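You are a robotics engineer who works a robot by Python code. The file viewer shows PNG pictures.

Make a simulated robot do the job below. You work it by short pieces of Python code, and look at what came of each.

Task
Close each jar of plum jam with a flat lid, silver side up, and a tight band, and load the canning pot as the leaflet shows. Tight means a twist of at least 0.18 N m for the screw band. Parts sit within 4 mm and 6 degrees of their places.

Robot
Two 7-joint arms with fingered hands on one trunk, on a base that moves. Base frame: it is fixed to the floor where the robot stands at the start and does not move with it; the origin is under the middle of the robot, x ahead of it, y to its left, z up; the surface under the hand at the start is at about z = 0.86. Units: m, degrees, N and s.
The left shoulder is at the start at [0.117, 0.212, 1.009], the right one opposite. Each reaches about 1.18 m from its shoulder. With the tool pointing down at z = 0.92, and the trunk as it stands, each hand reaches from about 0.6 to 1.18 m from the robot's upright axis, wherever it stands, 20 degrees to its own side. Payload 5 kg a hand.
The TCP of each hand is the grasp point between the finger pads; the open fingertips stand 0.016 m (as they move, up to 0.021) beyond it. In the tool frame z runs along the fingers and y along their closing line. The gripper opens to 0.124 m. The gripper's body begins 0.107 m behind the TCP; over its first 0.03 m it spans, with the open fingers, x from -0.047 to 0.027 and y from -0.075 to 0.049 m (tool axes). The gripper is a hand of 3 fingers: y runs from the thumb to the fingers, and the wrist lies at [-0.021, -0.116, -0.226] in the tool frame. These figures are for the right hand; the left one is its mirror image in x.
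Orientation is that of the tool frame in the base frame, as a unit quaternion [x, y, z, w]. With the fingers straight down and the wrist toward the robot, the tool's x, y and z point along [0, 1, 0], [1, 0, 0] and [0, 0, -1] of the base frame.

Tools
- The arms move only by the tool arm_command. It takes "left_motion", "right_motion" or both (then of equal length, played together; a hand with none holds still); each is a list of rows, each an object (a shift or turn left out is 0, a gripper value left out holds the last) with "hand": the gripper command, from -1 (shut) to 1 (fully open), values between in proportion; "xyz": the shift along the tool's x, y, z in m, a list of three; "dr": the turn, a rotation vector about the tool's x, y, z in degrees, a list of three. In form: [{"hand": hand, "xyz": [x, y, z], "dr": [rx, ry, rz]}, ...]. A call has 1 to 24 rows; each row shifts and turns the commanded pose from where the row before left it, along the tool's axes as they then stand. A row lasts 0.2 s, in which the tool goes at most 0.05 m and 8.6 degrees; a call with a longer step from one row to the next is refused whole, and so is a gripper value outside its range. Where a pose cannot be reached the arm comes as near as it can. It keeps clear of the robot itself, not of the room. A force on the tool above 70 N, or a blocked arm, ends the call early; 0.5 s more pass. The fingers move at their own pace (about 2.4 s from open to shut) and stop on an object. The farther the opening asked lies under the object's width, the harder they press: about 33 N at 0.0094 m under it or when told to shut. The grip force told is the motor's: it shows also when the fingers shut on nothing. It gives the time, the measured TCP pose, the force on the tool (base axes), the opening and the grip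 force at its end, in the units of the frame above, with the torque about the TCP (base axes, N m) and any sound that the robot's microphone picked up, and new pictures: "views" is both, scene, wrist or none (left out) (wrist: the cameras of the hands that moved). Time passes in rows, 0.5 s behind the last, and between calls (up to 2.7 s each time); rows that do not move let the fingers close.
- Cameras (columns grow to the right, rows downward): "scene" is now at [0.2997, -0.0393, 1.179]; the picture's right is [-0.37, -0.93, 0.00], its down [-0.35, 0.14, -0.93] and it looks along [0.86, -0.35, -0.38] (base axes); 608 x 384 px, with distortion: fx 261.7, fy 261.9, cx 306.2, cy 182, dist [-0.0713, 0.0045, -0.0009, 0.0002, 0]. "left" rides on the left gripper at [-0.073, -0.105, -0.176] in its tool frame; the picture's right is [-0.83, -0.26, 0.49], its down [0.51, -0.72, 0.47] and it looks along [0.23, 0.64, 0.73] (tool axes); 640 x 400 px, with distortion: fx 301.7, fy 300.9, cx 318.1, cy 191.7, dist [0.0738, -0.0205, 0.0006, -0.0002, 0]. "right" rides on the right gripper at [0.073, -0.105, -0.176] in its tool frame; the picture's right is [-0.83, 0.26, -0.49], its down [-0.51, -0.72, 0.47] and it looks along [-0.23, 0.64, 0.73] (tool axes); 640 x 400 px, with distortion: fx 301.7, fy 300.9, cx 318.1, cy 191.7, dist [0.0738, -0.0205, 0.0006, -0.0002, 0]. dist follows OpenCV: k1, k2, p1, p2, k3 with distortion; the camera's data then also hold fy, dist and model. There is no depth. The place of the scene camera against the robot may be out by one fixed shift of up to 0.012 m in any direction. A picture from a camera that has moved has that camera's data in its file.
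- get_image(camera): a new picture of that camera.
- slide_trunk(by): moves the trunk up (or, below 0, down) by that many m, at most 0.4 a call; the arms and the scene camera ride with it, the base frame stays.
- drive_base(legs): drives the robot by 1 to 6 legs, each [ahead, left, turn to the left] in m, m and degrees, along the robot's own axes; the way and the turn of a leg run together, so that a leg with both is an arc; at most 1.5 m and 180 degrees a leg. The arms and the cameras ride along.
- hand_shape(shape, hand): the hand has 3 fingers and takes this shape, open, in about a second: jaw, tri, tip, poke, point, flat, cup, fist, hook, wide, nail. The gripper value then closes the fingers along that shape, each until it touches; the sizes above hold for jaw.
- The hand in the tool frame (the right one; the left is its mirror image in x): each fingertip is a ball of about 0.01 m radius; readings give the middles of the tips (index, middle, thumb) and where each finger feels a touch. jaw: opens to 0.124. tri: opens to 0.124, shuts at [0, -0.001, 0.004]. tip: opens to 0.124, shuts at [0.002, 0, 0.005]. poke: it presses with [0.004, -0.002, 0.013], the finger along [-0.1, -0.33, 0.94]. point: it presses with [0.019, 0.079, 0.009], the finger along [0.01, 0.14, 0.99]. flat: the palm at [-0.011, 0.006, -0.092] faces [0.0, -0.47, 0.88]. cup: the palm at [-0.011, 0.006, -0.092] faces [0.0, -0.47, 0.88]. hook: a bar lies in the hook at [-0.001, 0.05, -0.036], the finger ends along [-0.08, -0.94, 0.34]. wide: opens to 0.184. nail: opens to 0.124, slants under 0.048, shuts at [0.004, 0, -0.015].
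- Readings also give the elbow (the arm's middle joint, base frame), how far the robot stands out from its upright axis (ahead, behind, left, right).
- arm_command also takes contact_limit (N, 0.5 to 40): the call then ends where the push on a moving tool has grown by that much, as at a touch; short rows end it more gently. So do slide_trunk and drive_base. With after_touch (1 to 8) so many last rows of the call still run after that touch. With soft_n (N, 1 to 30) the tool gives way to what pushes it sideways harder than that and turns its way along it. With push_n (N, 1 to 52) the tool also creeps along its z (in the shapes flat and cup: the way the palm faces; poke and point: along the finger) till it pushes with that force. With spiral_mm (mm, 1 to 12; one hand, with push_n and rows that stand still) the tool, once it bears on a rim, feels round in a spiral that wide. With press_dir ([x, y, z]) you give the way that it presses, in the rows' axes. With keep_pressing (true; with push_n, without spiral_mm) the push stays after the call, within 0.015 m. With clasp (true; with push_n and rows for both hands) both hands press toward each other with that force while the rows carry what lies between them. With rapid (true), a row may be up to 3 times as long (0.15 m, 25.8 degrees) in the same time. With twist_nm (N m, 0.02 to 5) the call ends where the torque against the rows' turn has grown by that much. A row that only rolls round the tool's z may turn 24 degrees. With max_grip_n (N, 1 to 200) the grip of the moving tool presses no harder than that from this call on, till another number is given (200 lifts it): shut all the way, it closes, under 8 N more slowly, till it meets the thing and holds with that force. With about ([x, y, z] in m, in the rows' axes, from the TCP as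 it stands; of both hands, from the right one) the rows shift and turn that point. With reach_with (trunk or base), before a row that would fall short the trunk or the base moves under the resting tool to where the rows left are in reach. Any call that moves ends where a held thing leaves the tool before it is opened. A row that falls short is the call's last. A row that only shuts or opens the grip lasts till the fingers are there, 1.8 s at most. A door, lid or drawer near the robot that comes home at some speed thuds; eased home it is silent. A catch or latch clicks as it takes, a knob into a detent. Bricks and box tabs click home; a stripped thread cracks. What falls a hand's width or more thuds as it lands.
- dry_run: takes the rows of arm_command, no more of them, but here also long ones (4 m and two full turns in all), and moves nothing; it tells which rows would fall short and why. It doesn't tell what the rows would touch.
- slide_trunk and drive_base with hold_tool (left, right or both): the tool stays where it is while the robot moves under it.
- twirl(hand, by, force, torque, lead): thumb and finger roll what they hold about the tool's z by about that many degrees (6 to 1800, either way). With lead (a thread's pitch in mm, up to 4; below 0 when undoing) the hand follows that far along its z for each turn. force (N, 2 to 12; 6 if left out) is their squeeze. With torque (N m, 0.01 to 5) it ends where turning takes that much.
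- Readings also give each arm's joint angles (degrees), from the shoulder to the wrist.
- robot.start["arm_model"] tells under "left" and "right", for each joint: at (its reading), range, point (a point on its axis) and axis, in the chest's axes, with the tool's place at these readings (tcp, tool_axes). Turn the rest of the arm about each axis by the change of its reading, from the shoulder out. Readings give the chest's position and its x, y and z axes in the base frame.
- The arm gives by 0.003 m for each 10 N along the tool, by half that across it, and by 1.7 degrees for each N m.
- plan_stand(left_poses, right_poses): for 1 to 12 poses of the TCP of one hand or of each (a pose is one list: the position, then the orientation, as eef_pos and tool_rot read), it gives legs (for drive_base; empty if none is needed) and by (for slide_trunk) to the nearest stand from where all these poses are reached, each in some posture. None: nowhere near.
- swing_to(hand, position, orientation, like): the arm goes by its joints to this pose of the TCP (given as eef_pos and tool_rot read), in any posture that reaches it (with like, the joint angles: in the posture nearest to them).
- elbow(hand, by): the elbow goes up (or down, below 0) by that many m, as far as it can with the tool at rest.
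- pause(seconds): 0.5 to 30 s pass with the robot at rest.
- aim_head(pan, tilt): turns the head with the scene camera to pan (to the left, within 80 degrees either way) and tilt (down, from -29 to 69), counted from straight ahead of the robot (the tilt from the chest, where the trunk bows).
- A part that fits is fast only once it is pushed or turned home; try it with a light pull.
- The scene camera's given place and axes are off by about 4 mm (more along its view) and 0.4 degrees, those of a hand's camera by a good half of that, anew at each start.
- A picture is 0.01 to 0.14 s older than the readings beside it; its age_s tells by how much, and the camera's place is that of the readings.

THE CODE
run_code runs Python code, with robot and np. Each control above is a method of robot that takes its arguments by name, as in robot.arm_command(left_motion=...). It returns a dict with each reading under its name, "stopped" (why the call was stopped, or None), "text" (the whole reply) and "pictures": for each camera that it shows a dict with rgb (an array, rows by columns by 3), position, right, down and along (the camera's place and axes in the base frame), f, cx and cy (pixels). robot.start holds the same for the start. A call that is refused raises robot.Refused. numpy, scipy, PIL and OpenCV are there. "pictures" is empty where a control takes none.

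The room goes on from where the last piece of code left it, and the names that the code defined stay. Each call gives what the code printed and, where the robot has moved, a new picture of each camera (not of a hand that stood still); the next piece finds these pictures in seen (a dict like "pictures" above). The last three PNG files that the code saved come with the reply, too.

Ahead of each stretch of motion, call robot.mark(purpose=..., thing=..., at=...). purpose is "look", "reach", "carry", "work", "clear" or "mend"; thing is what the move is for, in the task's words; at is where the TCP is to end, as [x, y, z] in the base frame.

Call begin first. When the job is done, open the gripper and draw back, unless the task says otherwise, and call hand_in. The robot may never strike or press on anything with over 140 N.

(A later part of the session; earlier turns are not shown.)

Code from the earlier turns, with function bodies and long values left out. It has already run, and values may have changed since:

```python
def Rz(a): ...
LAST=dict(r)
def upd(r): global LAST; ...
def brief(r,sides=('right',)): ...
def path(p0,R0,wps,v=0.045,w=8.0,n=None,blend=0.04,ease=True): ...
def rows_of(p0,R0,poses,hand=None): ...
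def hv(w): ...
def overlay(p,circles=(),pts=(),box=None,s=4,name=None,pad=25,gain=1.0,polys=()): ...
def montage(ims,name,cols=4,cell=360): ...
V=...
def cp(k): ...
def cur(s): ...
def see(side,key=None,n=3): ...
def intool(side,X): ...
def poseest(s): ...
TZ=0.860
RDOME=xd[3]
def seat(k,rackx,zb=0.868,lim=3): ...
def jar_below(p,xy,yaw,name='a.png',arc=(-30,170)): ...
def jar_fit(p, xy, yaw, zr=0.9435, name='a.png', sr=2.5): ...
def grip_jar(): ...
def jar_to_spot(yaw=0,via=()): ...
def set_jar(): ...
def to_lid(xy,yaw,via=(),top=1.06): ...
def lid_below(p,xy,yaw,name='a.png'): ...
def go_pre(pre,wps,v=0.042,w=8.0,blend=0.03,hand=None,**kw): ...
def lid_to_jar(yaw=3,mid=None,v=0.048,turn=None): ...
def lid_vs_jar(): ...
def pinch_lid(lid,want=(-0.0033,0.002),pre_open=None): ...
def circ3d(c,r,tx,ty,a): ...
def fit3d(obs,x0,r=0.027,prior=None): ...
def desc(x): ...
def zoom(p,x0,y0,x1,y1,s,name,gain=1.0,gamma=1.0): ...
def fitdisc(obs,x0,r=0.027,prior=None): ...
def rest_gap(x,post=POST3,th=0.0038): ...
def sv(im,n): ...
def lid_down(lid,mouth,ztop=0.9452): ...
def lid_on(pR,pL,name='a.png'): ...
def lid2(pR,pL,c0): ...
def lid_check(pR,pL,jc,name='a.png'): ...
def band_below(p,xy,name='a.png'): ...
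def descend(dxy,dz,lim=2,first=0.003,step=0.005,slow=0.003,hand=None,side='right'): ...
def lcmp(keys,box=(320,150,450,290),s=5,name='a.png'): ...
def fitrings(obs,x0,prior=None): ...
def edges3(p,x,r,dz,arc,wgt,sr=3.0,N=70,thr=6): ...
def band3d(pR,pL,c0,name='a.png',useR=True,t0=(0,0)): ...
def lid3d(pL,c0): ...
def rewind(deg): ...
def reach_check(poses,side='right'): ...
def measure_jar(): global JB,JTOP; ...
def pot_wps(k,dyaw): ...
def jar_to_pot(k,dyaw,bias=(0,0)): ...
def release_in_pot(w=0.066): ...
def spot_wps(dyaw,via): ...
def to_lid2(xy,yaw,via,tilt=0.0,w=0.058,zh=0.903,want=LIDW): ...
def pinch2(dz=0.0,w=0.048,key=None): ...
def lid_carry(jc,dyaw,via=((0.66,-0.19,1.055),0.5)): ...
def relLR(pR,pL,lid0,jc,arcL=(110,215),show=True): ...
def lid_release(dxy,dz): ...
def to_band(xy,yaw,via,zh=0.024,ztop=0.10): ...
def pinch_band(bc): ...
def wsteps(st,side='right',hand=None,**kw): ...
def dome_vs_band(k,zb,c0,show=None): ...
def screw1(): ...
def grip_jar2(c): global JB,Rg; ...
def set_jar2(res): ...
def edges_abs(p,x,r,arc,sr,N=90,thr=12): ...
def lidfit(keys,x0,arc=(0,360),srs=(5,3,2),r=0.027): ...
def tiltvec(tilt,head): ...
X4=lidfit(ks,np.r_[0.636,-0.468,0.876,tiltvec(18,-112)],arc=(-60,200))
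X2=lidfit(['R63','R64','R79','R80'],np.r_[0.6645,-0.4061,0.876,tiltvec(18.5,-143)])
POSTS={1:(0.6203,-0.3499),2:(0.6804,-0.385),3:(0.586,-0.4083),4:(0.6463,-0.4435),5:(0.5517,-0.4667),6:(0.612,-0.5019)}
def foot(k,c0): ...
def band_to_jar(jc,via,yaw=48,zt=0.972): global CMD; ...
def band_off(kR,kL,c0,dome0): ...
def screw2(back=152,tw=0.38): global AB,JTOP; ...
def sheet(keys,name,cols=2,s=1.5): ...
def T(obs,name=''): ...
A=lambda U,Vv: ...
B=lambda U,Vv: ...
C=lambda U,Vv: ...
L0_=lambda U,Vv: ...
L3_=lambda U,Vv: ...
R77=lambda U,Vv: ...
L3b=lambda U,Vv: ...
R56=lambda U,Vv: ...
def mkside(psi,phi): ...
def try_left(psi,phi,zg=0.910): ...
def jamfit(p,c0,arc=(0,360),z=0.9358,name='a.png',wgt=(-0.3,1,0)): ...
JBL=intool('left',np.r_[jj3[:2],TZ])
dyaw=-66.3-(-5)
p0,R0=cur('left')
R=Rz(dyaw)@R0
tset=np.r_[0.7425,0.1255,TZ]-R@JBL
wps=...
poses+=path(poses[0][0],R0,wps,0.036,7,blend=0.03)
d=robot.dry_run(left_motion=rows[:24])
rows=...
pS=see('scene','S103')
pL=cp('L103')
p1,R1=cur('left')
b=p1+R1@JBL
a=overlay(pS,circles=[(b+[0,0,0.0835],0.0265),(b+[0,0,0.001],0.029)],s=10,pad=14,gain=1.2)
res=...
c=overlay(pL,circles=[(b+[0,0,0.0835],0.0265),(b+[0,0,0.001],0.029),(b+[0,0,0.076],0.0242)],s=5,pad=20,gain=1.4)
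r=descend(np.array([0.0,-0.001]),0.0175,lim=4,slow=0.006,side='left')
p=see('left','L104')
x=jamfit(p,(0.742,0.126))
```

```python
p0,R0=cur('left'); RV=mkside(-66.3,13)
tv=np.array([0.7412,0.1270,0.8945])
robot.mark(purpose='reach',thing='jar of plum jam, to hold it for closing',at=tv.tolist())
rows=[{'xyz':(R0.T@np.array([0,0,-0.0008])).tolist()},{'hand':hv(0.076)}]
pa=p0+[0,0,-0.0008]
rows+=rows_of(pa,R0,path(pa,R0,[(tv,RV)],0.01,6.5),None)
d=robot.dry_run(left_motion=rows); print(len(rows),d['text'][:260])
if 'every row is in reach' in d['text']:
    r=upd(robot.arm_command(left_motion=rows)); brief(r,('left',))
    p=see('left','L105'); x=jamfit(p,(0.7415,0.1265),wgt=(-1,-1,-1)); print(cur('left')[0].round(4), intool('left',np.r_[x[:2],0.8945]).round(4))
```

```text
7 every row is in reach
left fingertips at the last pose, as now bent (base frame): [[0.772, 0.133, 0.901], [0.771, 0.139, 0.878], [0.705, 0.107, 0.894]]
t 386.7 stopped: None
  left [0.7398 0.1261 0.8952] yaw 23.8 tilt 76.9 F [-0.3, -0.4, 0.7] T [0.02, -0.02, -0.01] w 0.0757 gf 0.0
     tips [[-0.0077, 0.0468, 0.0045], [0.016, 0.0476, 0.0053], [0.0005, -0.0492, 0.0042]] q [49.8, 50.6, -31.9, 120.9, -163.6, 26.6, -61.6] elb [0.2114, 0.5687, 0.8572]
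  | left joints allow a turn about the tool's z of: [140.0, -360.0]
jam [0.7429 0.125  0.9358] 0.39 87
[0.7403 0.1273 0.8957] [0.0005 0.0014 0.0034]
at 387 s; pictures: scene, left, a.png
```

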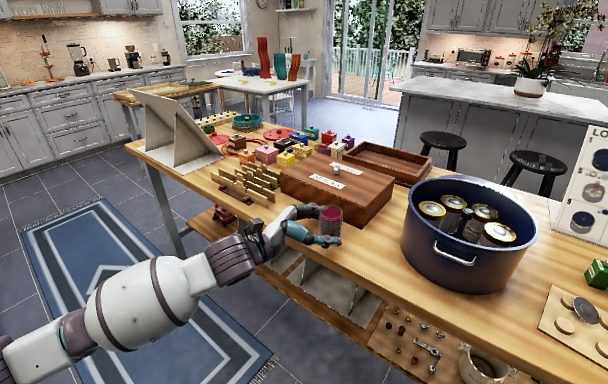

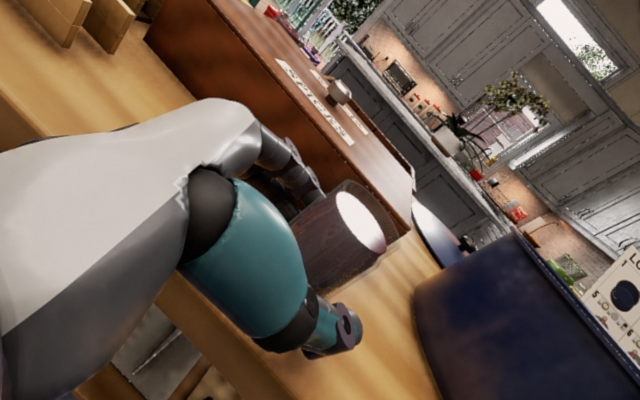

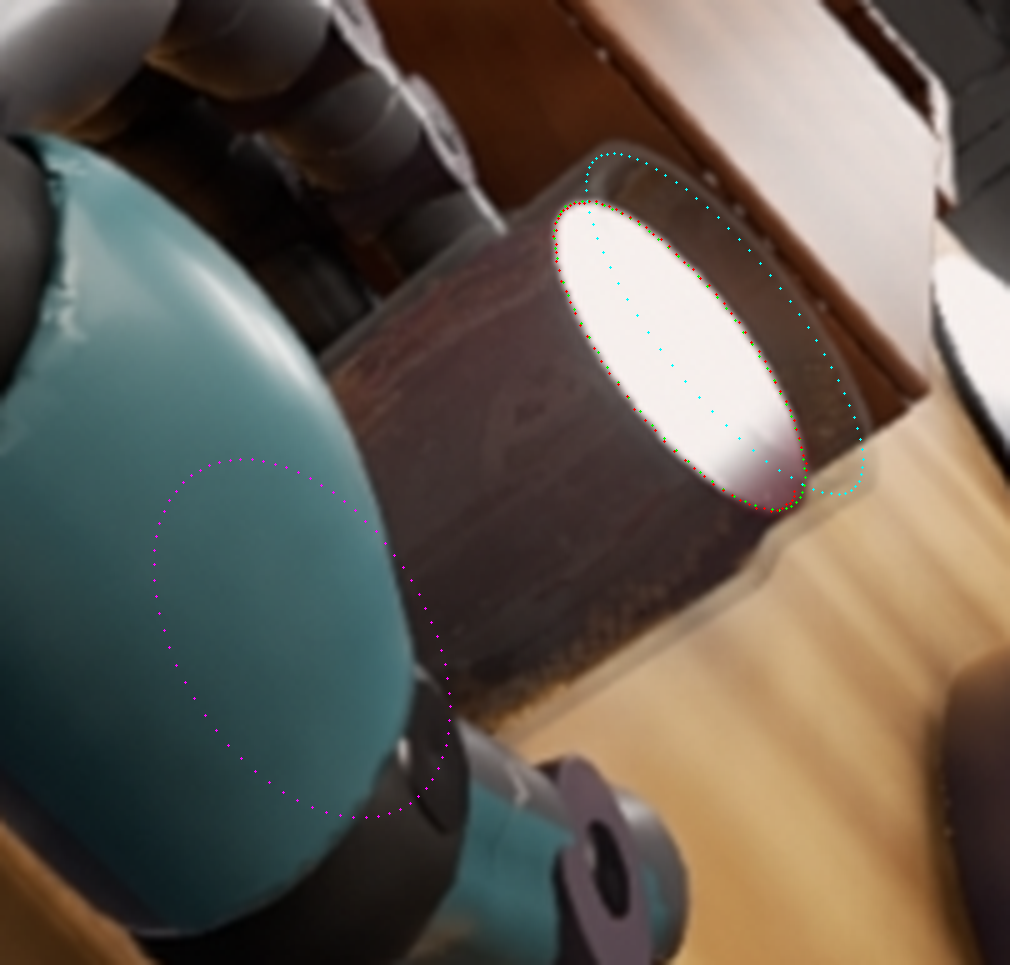

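```python
r=upd(robot.arm_command(left_motion=[{'xyz':[0.0005,0.0022,0.0]},{'hand':-1}],max_grip_n=10)); brief(r,('left',))
p=see('left','L106'); x=jamfit(p,(0.7429,0.125),wgt=(-1,-1,-1),name='b.png'); print(cur('left')[0].round(4), intool('left',np.r_[x[:2],0.8945]).round(4))
JW=x[:2].copy()
print(X4,desc(X4),X2,desc(X2)); print([k for k in V if k.startswith('R9') or k.startswith('R10')])
```

```text
t 388.4 stopped: None
  left [0.7418 0.1282 0.893 ] yaw 23.7 tilt 77.0 F [0.8, 0.2, 0.0] T [0.06, 0.0, -0.02] w 0.0523 gf 9.1
     tips [[-0.0086, 0.0319, 0.0044], [0.016, 0.0343, 0.0052], [-0.0004, -0.0429, 0.0032]] q [49.1, 49.8, -30.8, 120.4, -162.1, 26.5, -63.7] elb [0.211, 0.565, 0.8561]
  | left_touch: [[-0.0081, 0.0234, 0.0034], [0.0155, 0.0255, 0.0044], [0.0004, -0.0337, 0.0029]]
  | left joints allow a turn about the tool's z of: [140.0, -360.0]
jam [0.7416 0.1233 0.9357] 0.51 88
[0.7425 0.1275 0.8933] [-0.0019 -0.0025  0.0031]
[ 0.63495502 -0.46514094  0.87551974  0.26722609 -0.10512399] ('centre', array([ 0.635 , -0.4651,  0.8755]), 'tilt 16.5 downhill heading -111.5', 'low z 0.8679 high z 0.8832') [ 0.66491509 -0.40643219  0.87744226  0.18512084 -0.19809031] ('centre', array([ 0.6649, -0.4064,  0.8774]), 'tilt 15.5 downhill heading -136.9', 'low z 0.8702 high z 0.8847')
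['R9', 'R10', 'R90', 'R91', 'R92', 'R93', 'R94', 'R96', 'R100']
at 388 s; pictures: scene, left, b.png
```

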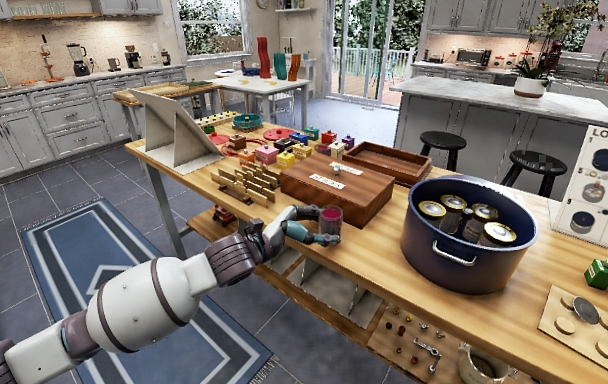

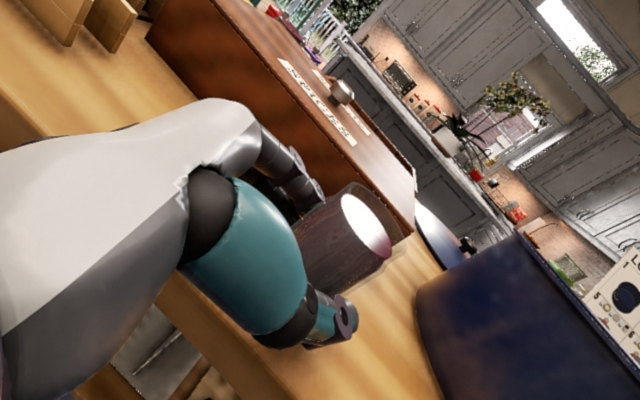

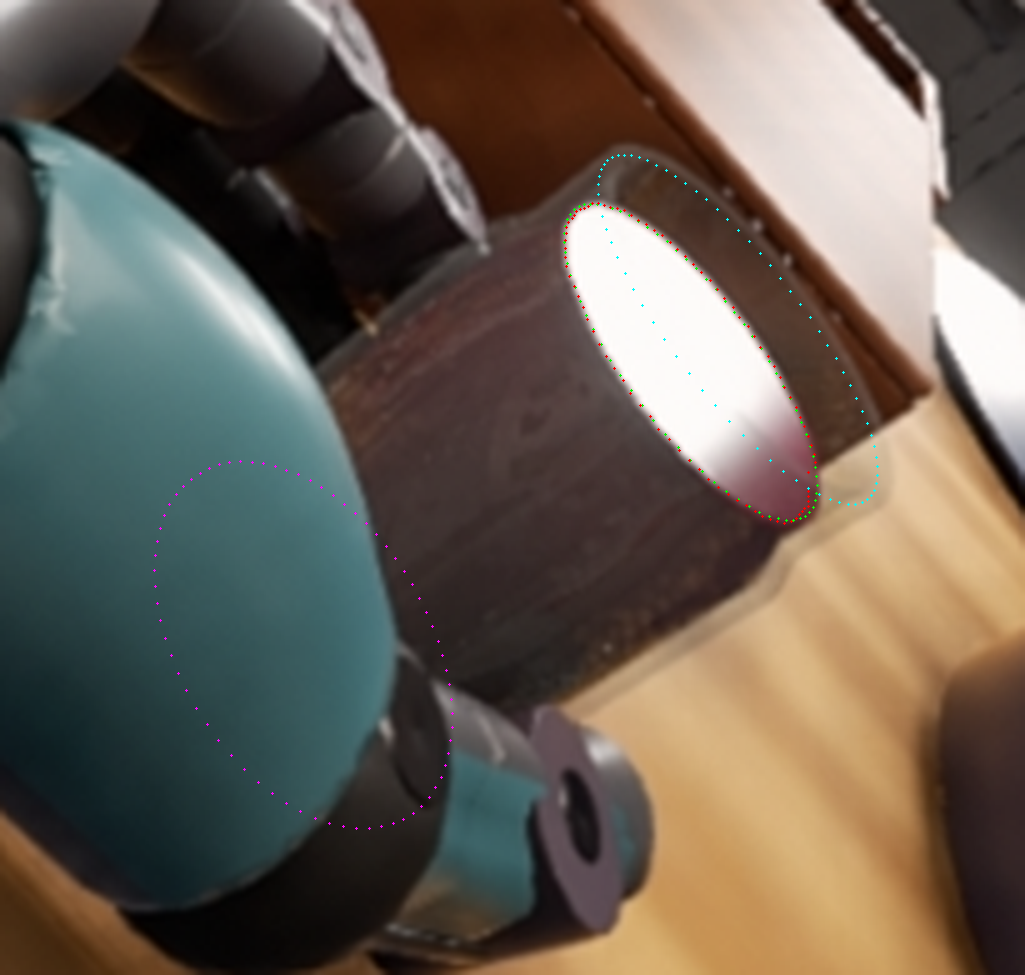

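```python
p=see('right','R101')
x=lidfit(['R101'],X4,arc=(150,330))
print(POSTS)
def postfit(p,c0,arc=(0,360)):
    y=np.r_[c0[:2],0.8755,0,0]
    for sr in (4,2.5,2):
        pts=edges_abs(p,y,0.015,arc,sr)
        y,res=fitrings([(p,pts,0.015,0)],y,prior=lambda x:[x[3]*500,x[4]*500,(x[2]-0.8755)*5000])
    print('post',y[:3].round(4),round(res,2),len(pts)); return y[:3]
ps=postfit(p,(0.6463,-0.4435))
a=np.linspace(0,2*np.pi,120)
overlay(p,polys=[circ3d(x[:3],0.027,x[3],x[4],a),circ3d(X4[:3],0.027,X4[3],X4[4],a)],circles=[(ps,0.015)],s=9,pad=15,gain=1.4,name='a.png')
print('lid in tool',intool('right',x[:3]).round(4),intool('right',X4[:3]).round(4),'post',intool('right',ps).round(4), cur('right')[0],poseest('right')[0], LAST['right_fingertips'])
```

```text
[62] 0.39 ('centre', array([ 0.6371, -0.4673,  0.8781]), 'tilt 18.1 downhill heading -115.1', 'low z 0.8698 high z 0.8865')
{1: (0.6203, -0.3499), 2: (0.6804, -0.385), 3: (0.586, -0.4083), 4: (0.6463, -0.4435), 5: (0.5517, -0.4667), 6: (0.612, -0.5019)}
post [ 0.6463 -0.4435  0.8755] 0.0 0
lid in tool [-0.0037 -0.0001  0.0293] [-0.0048  0.0027  0.032 ] post [-0.0291  0.0003  0.032 ] [ 0.6359186  -0.47075591  0.90747417] [ 0.6346093  -0.47042796  0.90673708] [[0.0084, 0.04, 0.0045], [-0.0165, 0.0402, 0.0054], [0.0003, -0.0404, 0.0045]]
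at 388 s; pictures: a.png
```

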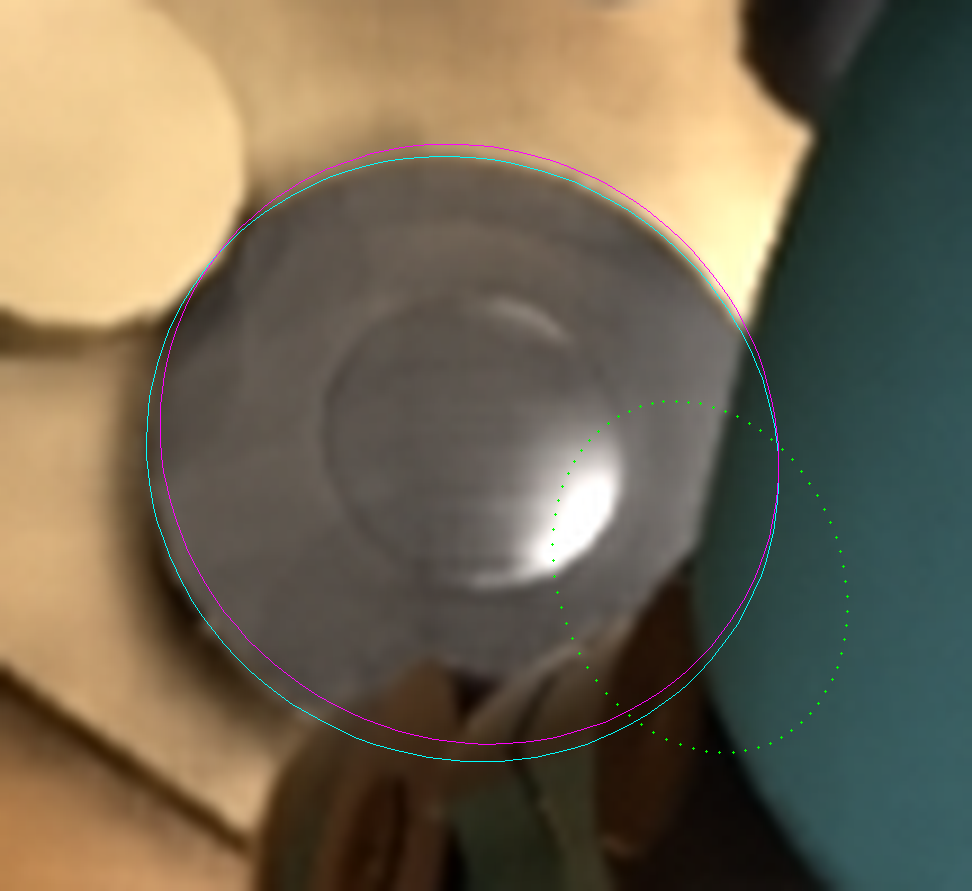

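```python
p=cp('R101')
def lidfit_c(p,x0,arcs,wz=3000,wt=60):
    x=np.array(x0,float); x0=np.array(x0,float)
    for sr in (5,3,2):
        pts=np.vstack([edges3(p,x,0.027,0,arc,(1,0.5,-1),sr,thr=8) for arc in arcs])
        x,res=fitrings([(p,pts,0.027,0)],x,prior=lambda x:[(x[3]-x0[3])*wt,(x[4]-x0[4])*wt,(x[2]-x0[2])*wz])
    print(len(pts),round(res,2),desc(x)); return x,pts
x,pts=lidfit_c(p,X4,[(110,225),(265,345)])
a=np.linspace(0,2*np.pi,120)
overlay(p,polys=[circ3d(x[:3],0.027,x[3],x[4],a),circ3d(x[:3],RDOME,x[3],x[4],a)],circles=[(np.r_[POSTS[6],0.8755],0.015),(np.r_[POSTS[5],0.8755],0.015)],pts=list(pts),s=6,pad=15,gain=1.4,name='a.png')
print('lid in tool',intool('right',x[:3]).round(4))
```

```text
87 0.57 ('centre', array([ 0.6357, -0.4665,  0.8756]), 'tilt 20.2 downhill heading -114.4', 'low z 0.8662 high z 0.8849')
lid in tool [-0.0038  0.0014  0.0319]
at 388 s; pictures: a.png
```

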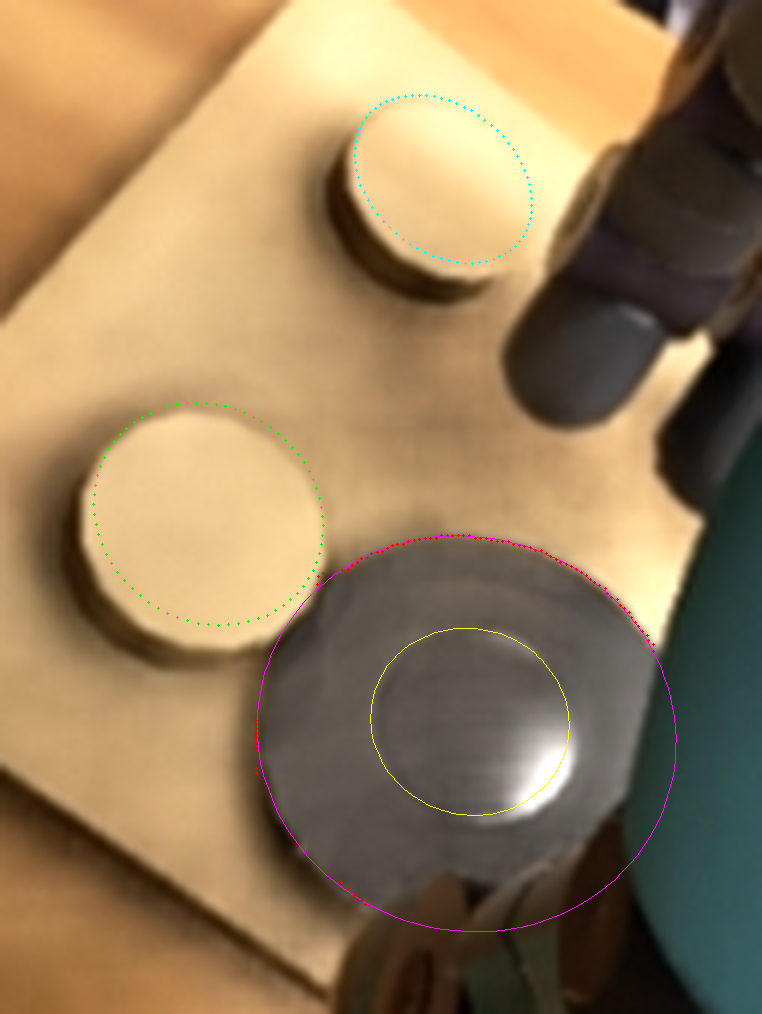

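```python
def postfit(p,c0,r=0.0158,arc=(0,360)):
    y=np.r_[c0[:2],0.8755,0,0]
    for sr in (5,3,2):
        pts=edges3(p,y,r,0,arc,(-1,-1,-1),sr,thr=8)
        y,res=fitrings([(p,pts,r,0)],y,prior=lambda x:[x[3]*500,x[4]*500,(x[2]-0.8755)*5000])
    print('post',y[:3].round(4),round(res,2),len(pts),'off',(y[:2]-c0[:2]).round(4)); return y[:3]
p6=postfit(p,np.array(POSTS[6])); p5=postfit(p,np.array(POSTS[5]))
overlay(p,circles=[(p6,0.0158),(p5,0.0158)],s=7,pad=15,gain=1.0,name='a.png')
P4=np.array(POSTS[4])+(p6[:2]-POSTS[6]); print(P4,intool('right',np.r_[P4,0.8755]).round(4))
```

```text
post [ 0.6144 -0.5024  0.8755] 0.25 70 off [ 0.0024 -0.0005]
post [ 0.5542 -0.4668  0.8755] 0.4 54 off [ 0.0025 -0.0001]
[ 0.64870335 -0.44401891] [-0.0296 -0.0021  0.032 ]
at 388 s; pictures: a.png
```

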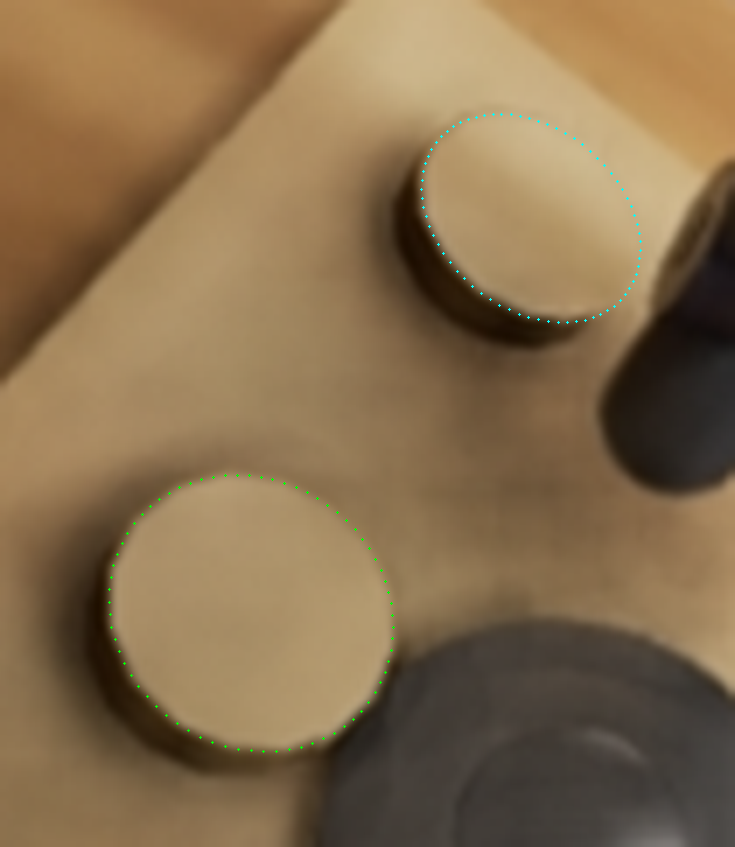

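```python
pe,R0=poseest('right')
robot.mark(purpose='mend',thing='flat lid that leans on its post',at=[float(pe[0]),float(pe[1]),0.882])
r=descend(R0[:2,1]*0.0005+R0[:2,0]*0.0005,pe[2]-0.8812,lim=1.5,slow=0.005)
p=see('right','R102'); x,pts=lidfit_c(p,x,[(110,225),(265,345)]); p6=postfit(p,p6); 
overlay(p,polys=[circ3d(x[:3],0.027,x[3],x[4],a),circ3d(x[:3],RDOME,x[3],x[4],a)],circles=[(p6,0.0158)],pts=list(pts),s=6,pad=15,gain=1.4,name='a.png')
print('lid in tool',intool('right',x[:3]).round(4),cur('right')[0])
```

```text
t 390.9 stopped: stopped in row 8 (right hand): the force on the tool changed by as much as was asked; the commanded pose now lies on the row's line, as far along as the tool got
  right [ 0.6332 -0.4703  0.883 ] yaw 158.1 tilt 0.5 F [0.0, 0.1, 0.7] T [0.01, 0.02, -0.01] w 0.0599 gf 0.0
     tips [[0.0079, 0.0396, 0.005], [-0.0165, 0.0402, 0.0054], [0.0003, -0.0404, 0.0045]] q [141.9, 60.4, -124.5, 85.7, -53.8, 101.8, 41.7] elb [0.3413, -0.6128, 1.224]
  | left_touch: [[-0.0081, 0.024, 0.0028], [0.0166, 0.0248, 0.0037], [0.0, -0.0338, 0.0024]]
  | right_touch: [[0.013, 0.0418, 0.0161], -, -]
  | right joints allow a turn about the tool's z of: [120.0, -220.0]
  | stopped in row 8 (right hand): the force on the tool changed by as much as was asked; the commanded pose now lies on the row's line, as far along as the tool got
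81 1.11 ('centre', array([ 0.6342, -0.4677,  0.8755]), 'tilt 27.8 downhill heading -118.4', 'low z 0.8629 high z 0.8881')
post [ 0.6139 -0.5009  0.8754] 0.4 70 off [-0.0005  0.0016]
lid in tool [-0.0021  0.0003  0.0071] [ 0.6337603  -0.46972834  0.88263269]
at 391 s; pictures: scene, right, a.png
```

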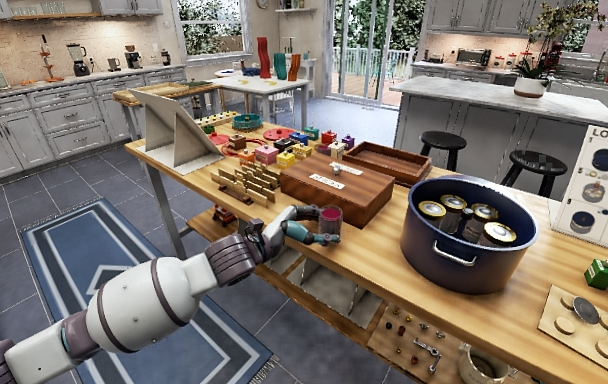

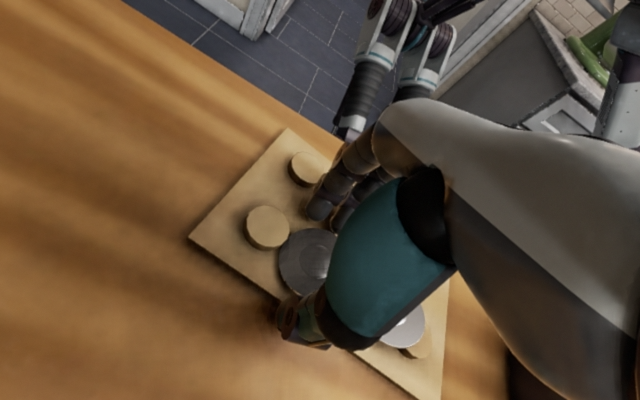

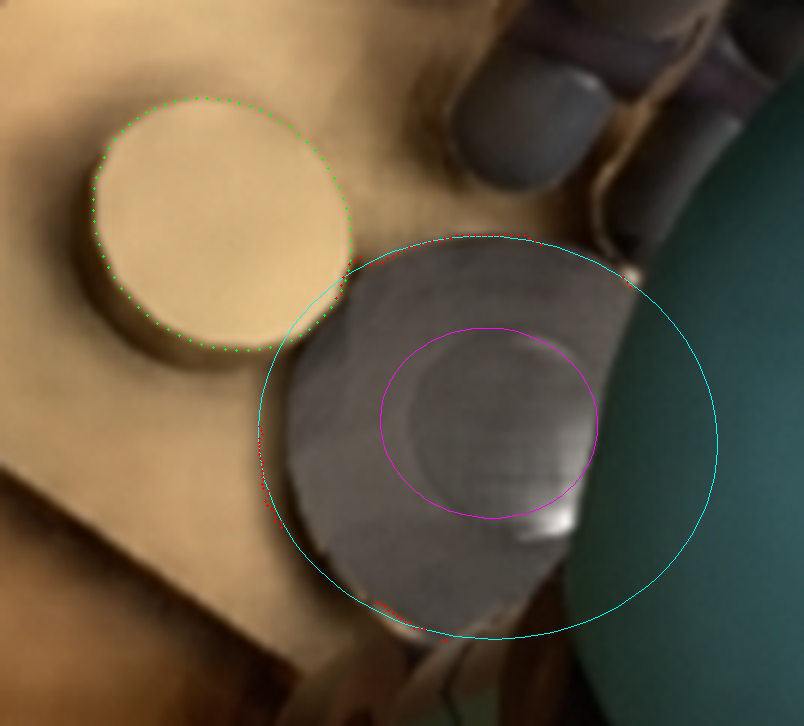

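```python
x0=X4.copy(); x0[:2]=(0.6362,-0.4640)
def lidfit_d(p,x0,arcs,wz=3000,wt=200,srs=(2.5,2,1.5)):
    x=np.array(x0,float); x0=np.array(x0,float)
    for sr in srs:
        pts=np.vstack([edges_abs(p,x,0.027,arc,sr).reshape(-1,2) for arc in arcs])
        x,res=fitrings([(p,pts,0.027,0)],x,prior=lambda x:[(x[3]-x0[3])*wt,(x[4]-x0[4])*wt,(x[2]-x0[2])*wz])
    print(len(pts),round(res,2),desc(x)); return x,pts
x,pts=lidfit_d(p,x0,[(140,225),(262,335)])
overlay(p,polys=[circ3d(x[:3],0.027,x[3],x[4],a),circ3d(x[:3],RDOME,x[3],x[4],a)],circles=[(p6,0.0158)],pts=list(pts),s=7,pad=15,gain=1.4,name='a.png')
print('lid in tool',intool('right',x[:3]).round(4)); P4=np.array(POSTS[4])+(p6[:2]-POSTS[6]); print(P4,intool('right',np.r_[P4,0.8755]).round(4))
```

```text
69 0.39 ('centre', array([ 0.6352, -0.4638,  0.8754]), 'tilt 16.5 downhill heading -112.0', 'low z 0.8678 high z 0.8831')
lid in tool [-0.006   0.0008  0.0072]
[ 0.64817971 -0.44245826] [-0.0307 -0.0034  0.0071]
at 391 s; pictures: a.png
```

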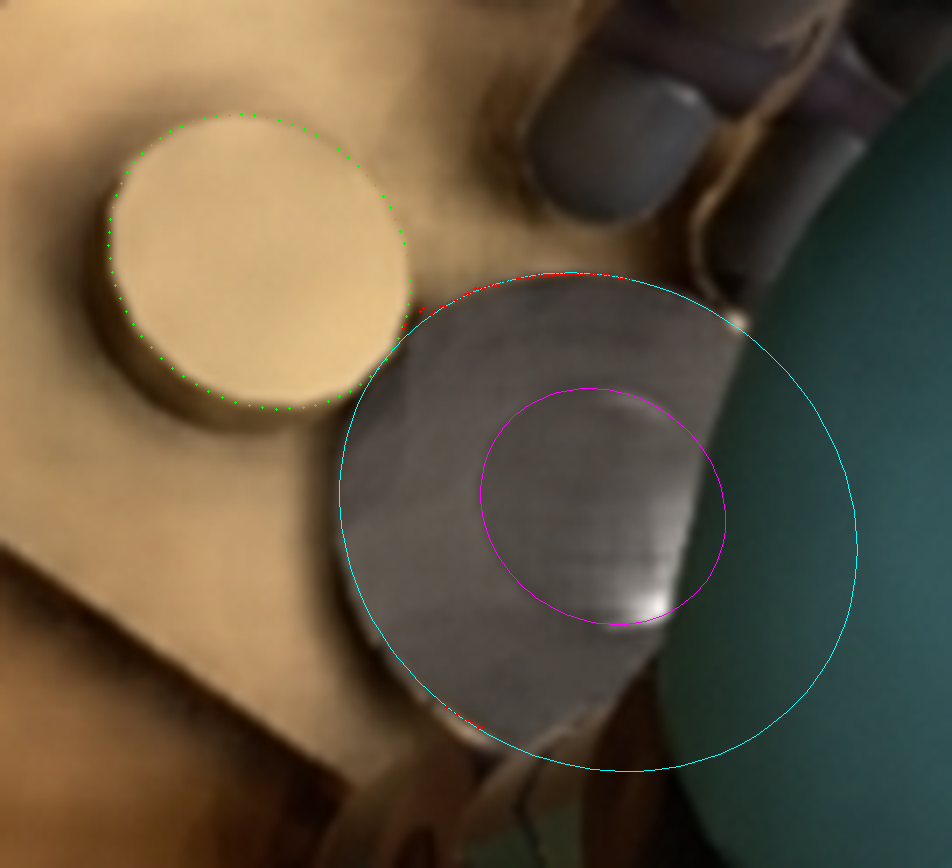

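```python
r=upd(robot.arm_command(right_motion=[{'hand':hv(0.047),'xyz':[-0.0005,0.0,-0.0004]},{'xyz':[0,0,0]},{'xyz':[0,0,0]},{'xyz':[0,0,0]}],max_grip_n=1)); brief(r)
p=see('right','R103'); x,pts=lidfit_d(p,x,[(140,225),(262,335)])
overlay(p,polys=[circ3d(x[:3],0.027,x[3],x[4],a),circ3d(x[:3],RDOME,x[3],x[4],a)],circles=[(p6,0.0158)],pts=list(pts),s=7,pad=25,gain=1.4,name='a.png')
print('lid in tool',intool('right',x[:3]).round(4))
```

```text
t 392.2 stopped: None
  right [ 0.6332 -0.4702  0.8832] yaw 158.0 tilt 0.5 F [-0.9, -0.4, 0.8] T [0.0, 0.01, 0.0] w 0.0495 gf 0.9
     tips [[0.0092, 0.0346, 0.005], [-0.0157, 0.0354, 0.005], [0.0012, -0.0359, 0.0038]] q [142.0, 60.4, -124.5, 85.7, -53.8, 101.8, 41.7] elb [0.3413, -0.6128, 1.224]
  | left_mean force: [0.2, -0.32, -0.03]
  | left_touch: [[-0.0075, 0.0236, 0.0027], [0.0156, 0.0245, 0.0039], [0.0006, -0.0329, 0.0027]]
  | right_mean force: [-0.31, -0.04, 0.88]
  | right_touch: [[0.0144, 0.0362, 0.0158], [-0.0134, 0.0257, 0.0046], [-0.0009, -0.0258, 0.0054]]
  | right joints allow a turn about the tool's z of: [120.0, -220.0]
25 0.36 ('centre', array([ 0.635 , -0.4652,  0.8755]), 'tilt 16.5 downhill heading -112.0', 'low z 0.8678 high z 0.8831')
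lid in tool [-0.0046  0.0003  0.0074]
at 392 s; pictures: scene, right, a.png
```

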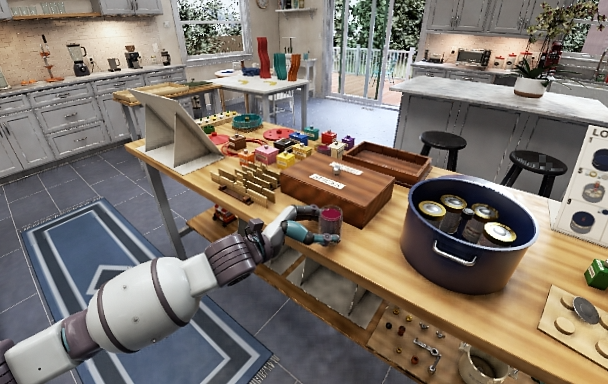

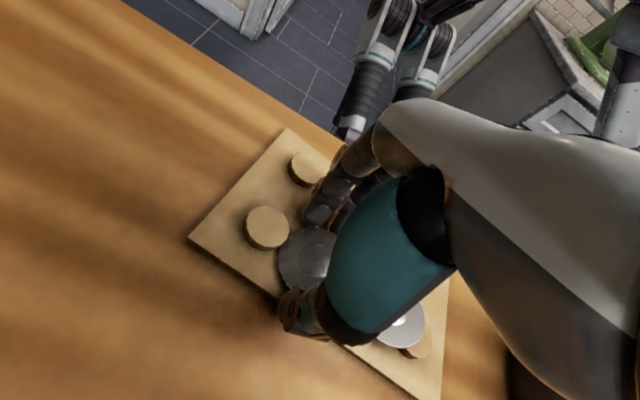

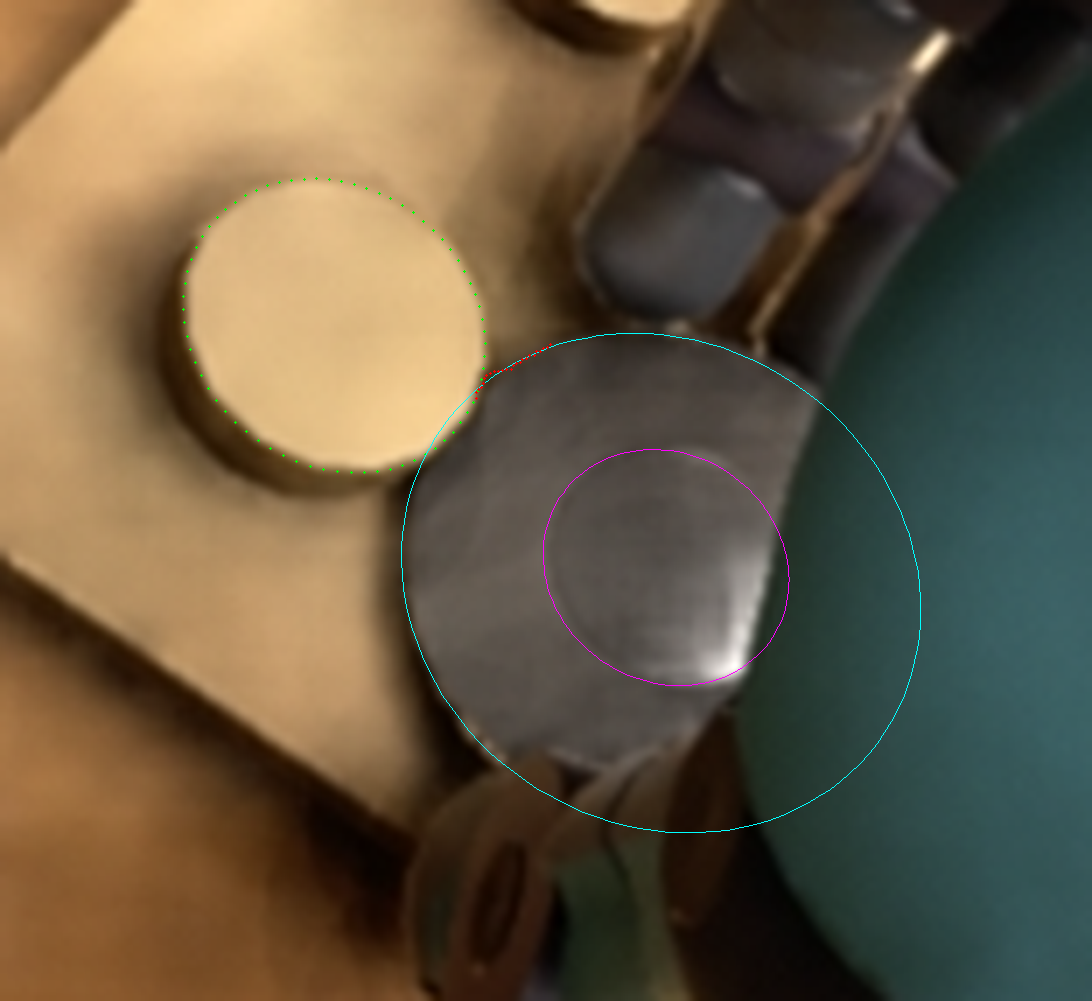

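```python
p0,R0=cur('right'); D=np.array([-0.0250,-0.0036,0.0])
robot.mark(purpose='mend',thing='flat lid, back onto its post',at=(p0+R0@D+[0,0,0.004]).tolist())
fr=[0.0,0.08,0.17,0.2,0.2,0.17,0.12,0.06]; up=[0.0012,0.0012,0.001,0.0008,0.0003,0,0,0]
rows=[{'xyz':(D*f+[0,0,-u]).tolist()} for f,u in zip(fr,up)]
r=upd(robot.arm_command(right_motion=rows)); brief(r)
p=see('right','R104'); zoom(p,220,170,440,370,5,'a.png',1.3,0.8)
```

```text
t 394.1 stopped: None
  right [ 0.6442 -0.4473  0.8863] yaw 158.0 tilt 0.5 F [0.0, -0.1, -0.5] T [0.01, 0.0, 0.02] w 0.0472 gf 0.9
     tips [[0.0092, 0.0346, 0.005], [-0.0156, 0.0336, 0.0053], [0.0004, -0.0349, 0.004]] q [141.2, 58.2, -123.4, 85.2, -52.7, 101.3, 43.3] elb [0.3536, -0.6013, 1.2279]
  | left_touch: [[-0.0076, 0.0245, 0.0036], [0.0158, 0.0247, 0.004], [0.0002, -0.0338, 0.0031]]
  | right_touch: [[0.0054, 0.0254, 0.0067], [-0.0117, 0.0258, 0.0061], [-0.001, -0.0258, 0.0057]]
  | right joints allow a turn about the tool's z of: [120.0, -220.0]
at 394 s; pictures: scene, right, a.png
```

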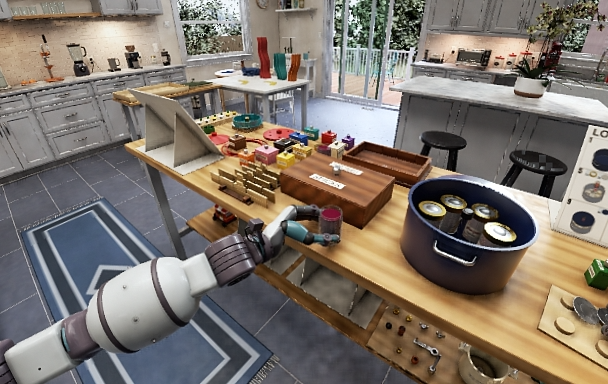

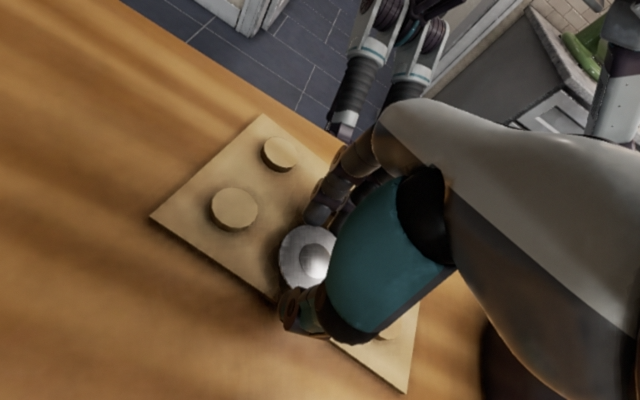

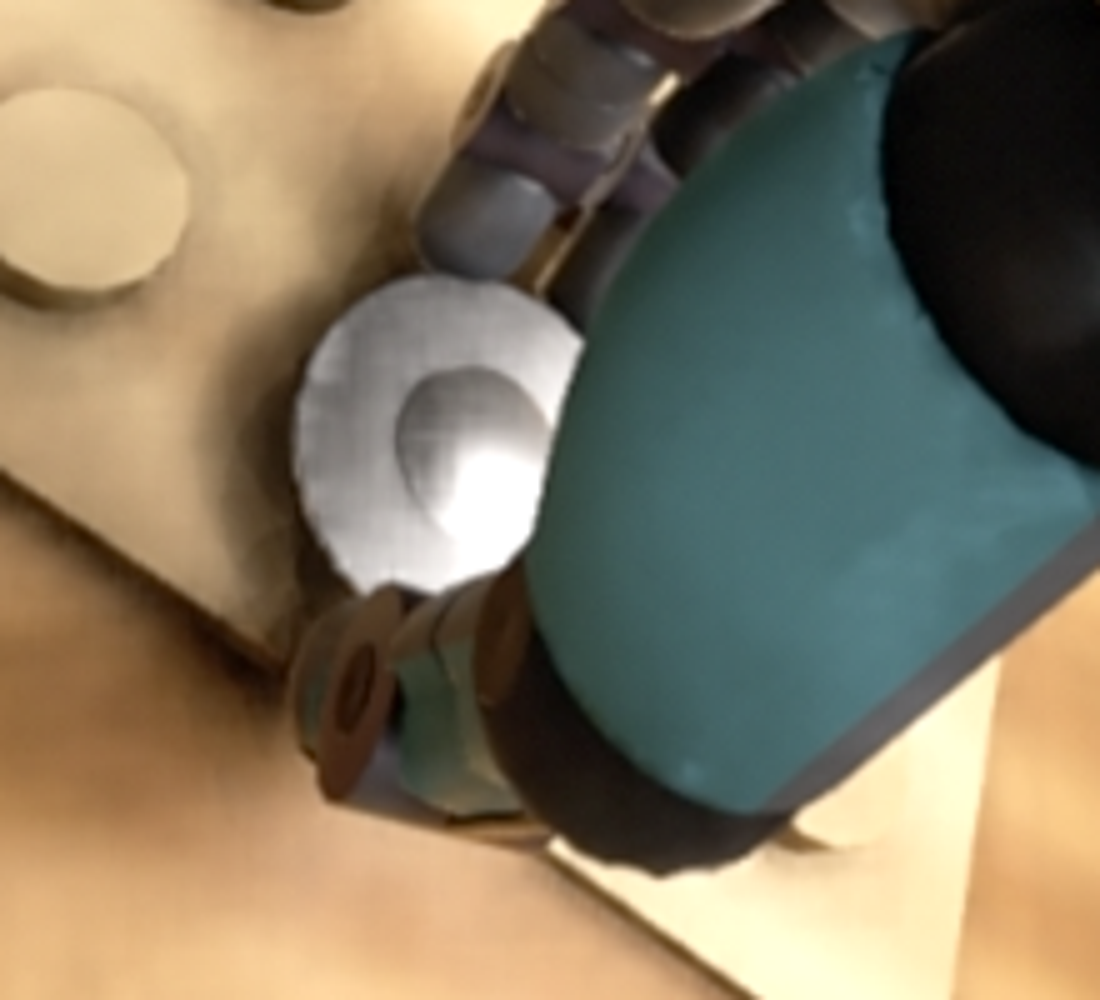

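```python
p=cp('R104'); p0,R0=cur('right')
x=np.r_[p0+R0@np.array([-0.0037,0,0.006]),0,0]
x=lidfit(['R104'],x,arc=(145,310))
p6=postfit(p,p6); P4=np.array(POSTS[4])+(p6[:2]-POSTS[6]); print('lid',intool('right',x[:3]).round(4),'post',intool('right',np.r_[P4,0.8755]).round(4),p0)
A=overlay(p,polys=[circ3d(x[:3],0.027,x[3],x[4],a)],circles=[(p6,0.0158),(np.r_[P4,0.8755],0.0158)],s=5,pad=15,gain=1.2)
pS=see('scene','S104'); zoom(pS,530,270,608,384,8,'b.png',1.2,0.9)
montage([A],'a.png',1,900)
```

```text
numpy/_core/fromnumeric.py:3860: RuntimeWarning: Mean of empty slice.
  return _methods._mean(a, axis=axis, dtype=dtype,
numpy/_core/_methods.py:144: RuntimeWarning: invalid value encountered in scalar divide
  ret = ret.dtype.type(ret / rcount)
[] nan ('centre', array([ 0.6466, -0.445 ,  0.8813]), 'tilt 0.0 downhill heading 0.0', 'low z 0.8813 high z 0.8813')
post [ 0.6127 -0.5021  0.8754] 0.45 70 off [-0.0012 -0.0012]
lid [-0.0037 -0.      0.006 ] post [-0.0051  0.0001  0.0118] [ 0.64526204 -0.44845057  0.887294  ]
at 394 s; pictures: b.png, a.png
```

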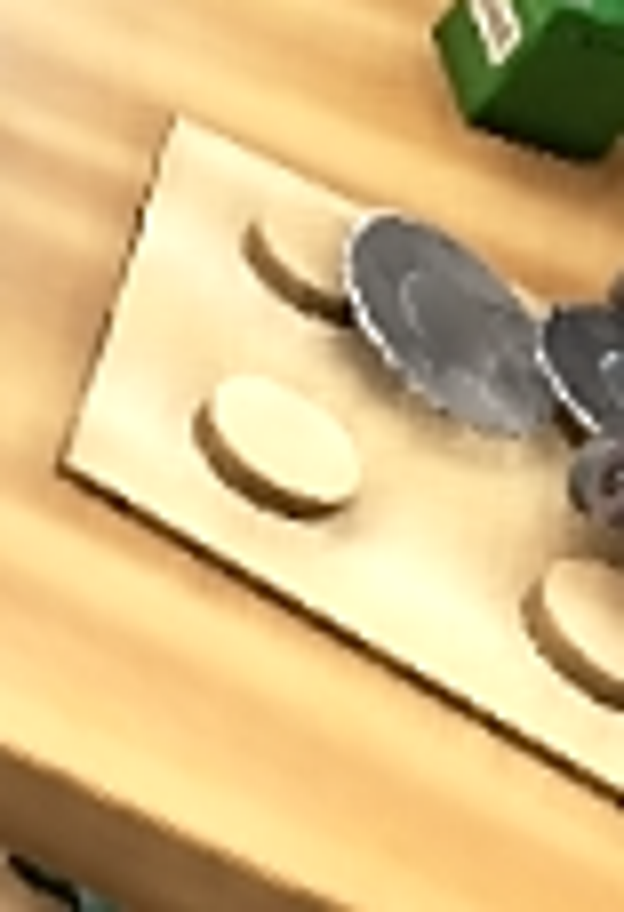

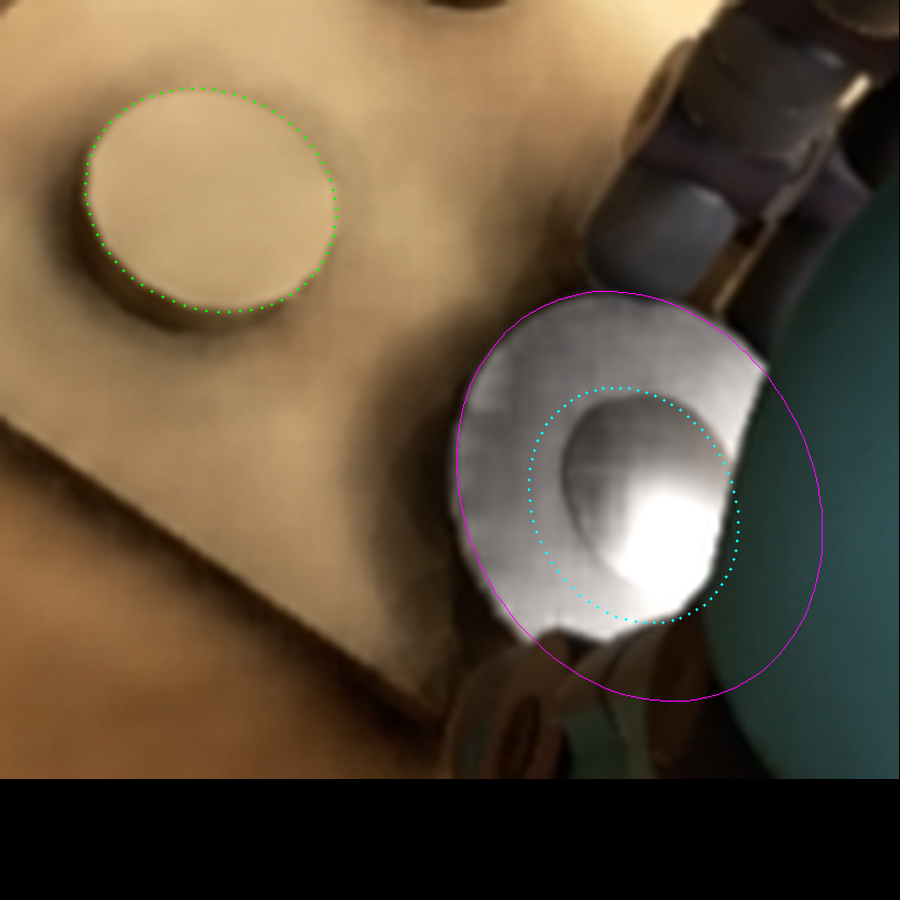

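```python
pe,R0=poseest('right')
robot.mark(purpose='reach',thing='flat lid',at=[float(pe[0]),float(pe[1]),0.8828])
rows=[{'xyz':[0,0,0.0008]},{'hand':hv(0.056)},{'xyz':[0,0,0.0015]},{'xyz':[0,0,0.001]},{'xyz':[0,0,0.0006]}]
r=upd(robot.arm_command(right_motion=rows,contact_limit=1.5)); brief(r)
p=see('right','R105'); x=lid_below(p,(0.6466,-0.445),158); print(intool('right',x).round(4),cur('right')[0])
```

```text
t 396.3 stopped: None
  right [ 0.6471 -0.4471  0.8817] yaw 158.0 tilt 0.5 F [-0.1, -0.4, 0.2] T [0.02, -0.04, -0.01] w 0.0546 gf 0.1
     tips [[0.0091, 0.0372, 0.0051], [-0.0155, 0.0378, 0.0052], [-0.0001, -0.0393, 0.0032]] q [140.8, 58.0, -123.3, 84.9, -52.7, 101.0, 43.2] elb [0.3621, -0.6018, 1.2252]
  | left_touch: [[-0.0077, 0.0233, 0.0034], [0.0159, 0.025, 0.0038], [0.0001, -0.033, 0.003]]
  | right joints allow a turn about the tool's z of: [120.0, -220.0]
lid [ 0.648  -0.4446] 0.38 dome [ 0.6481 -0.4439] 0.22
[-0.0024  0.0003  0.0035] [ 0.64740664 -0.44694168  0.88276495]
at 396 s; pictures: scene, right, a.png
```

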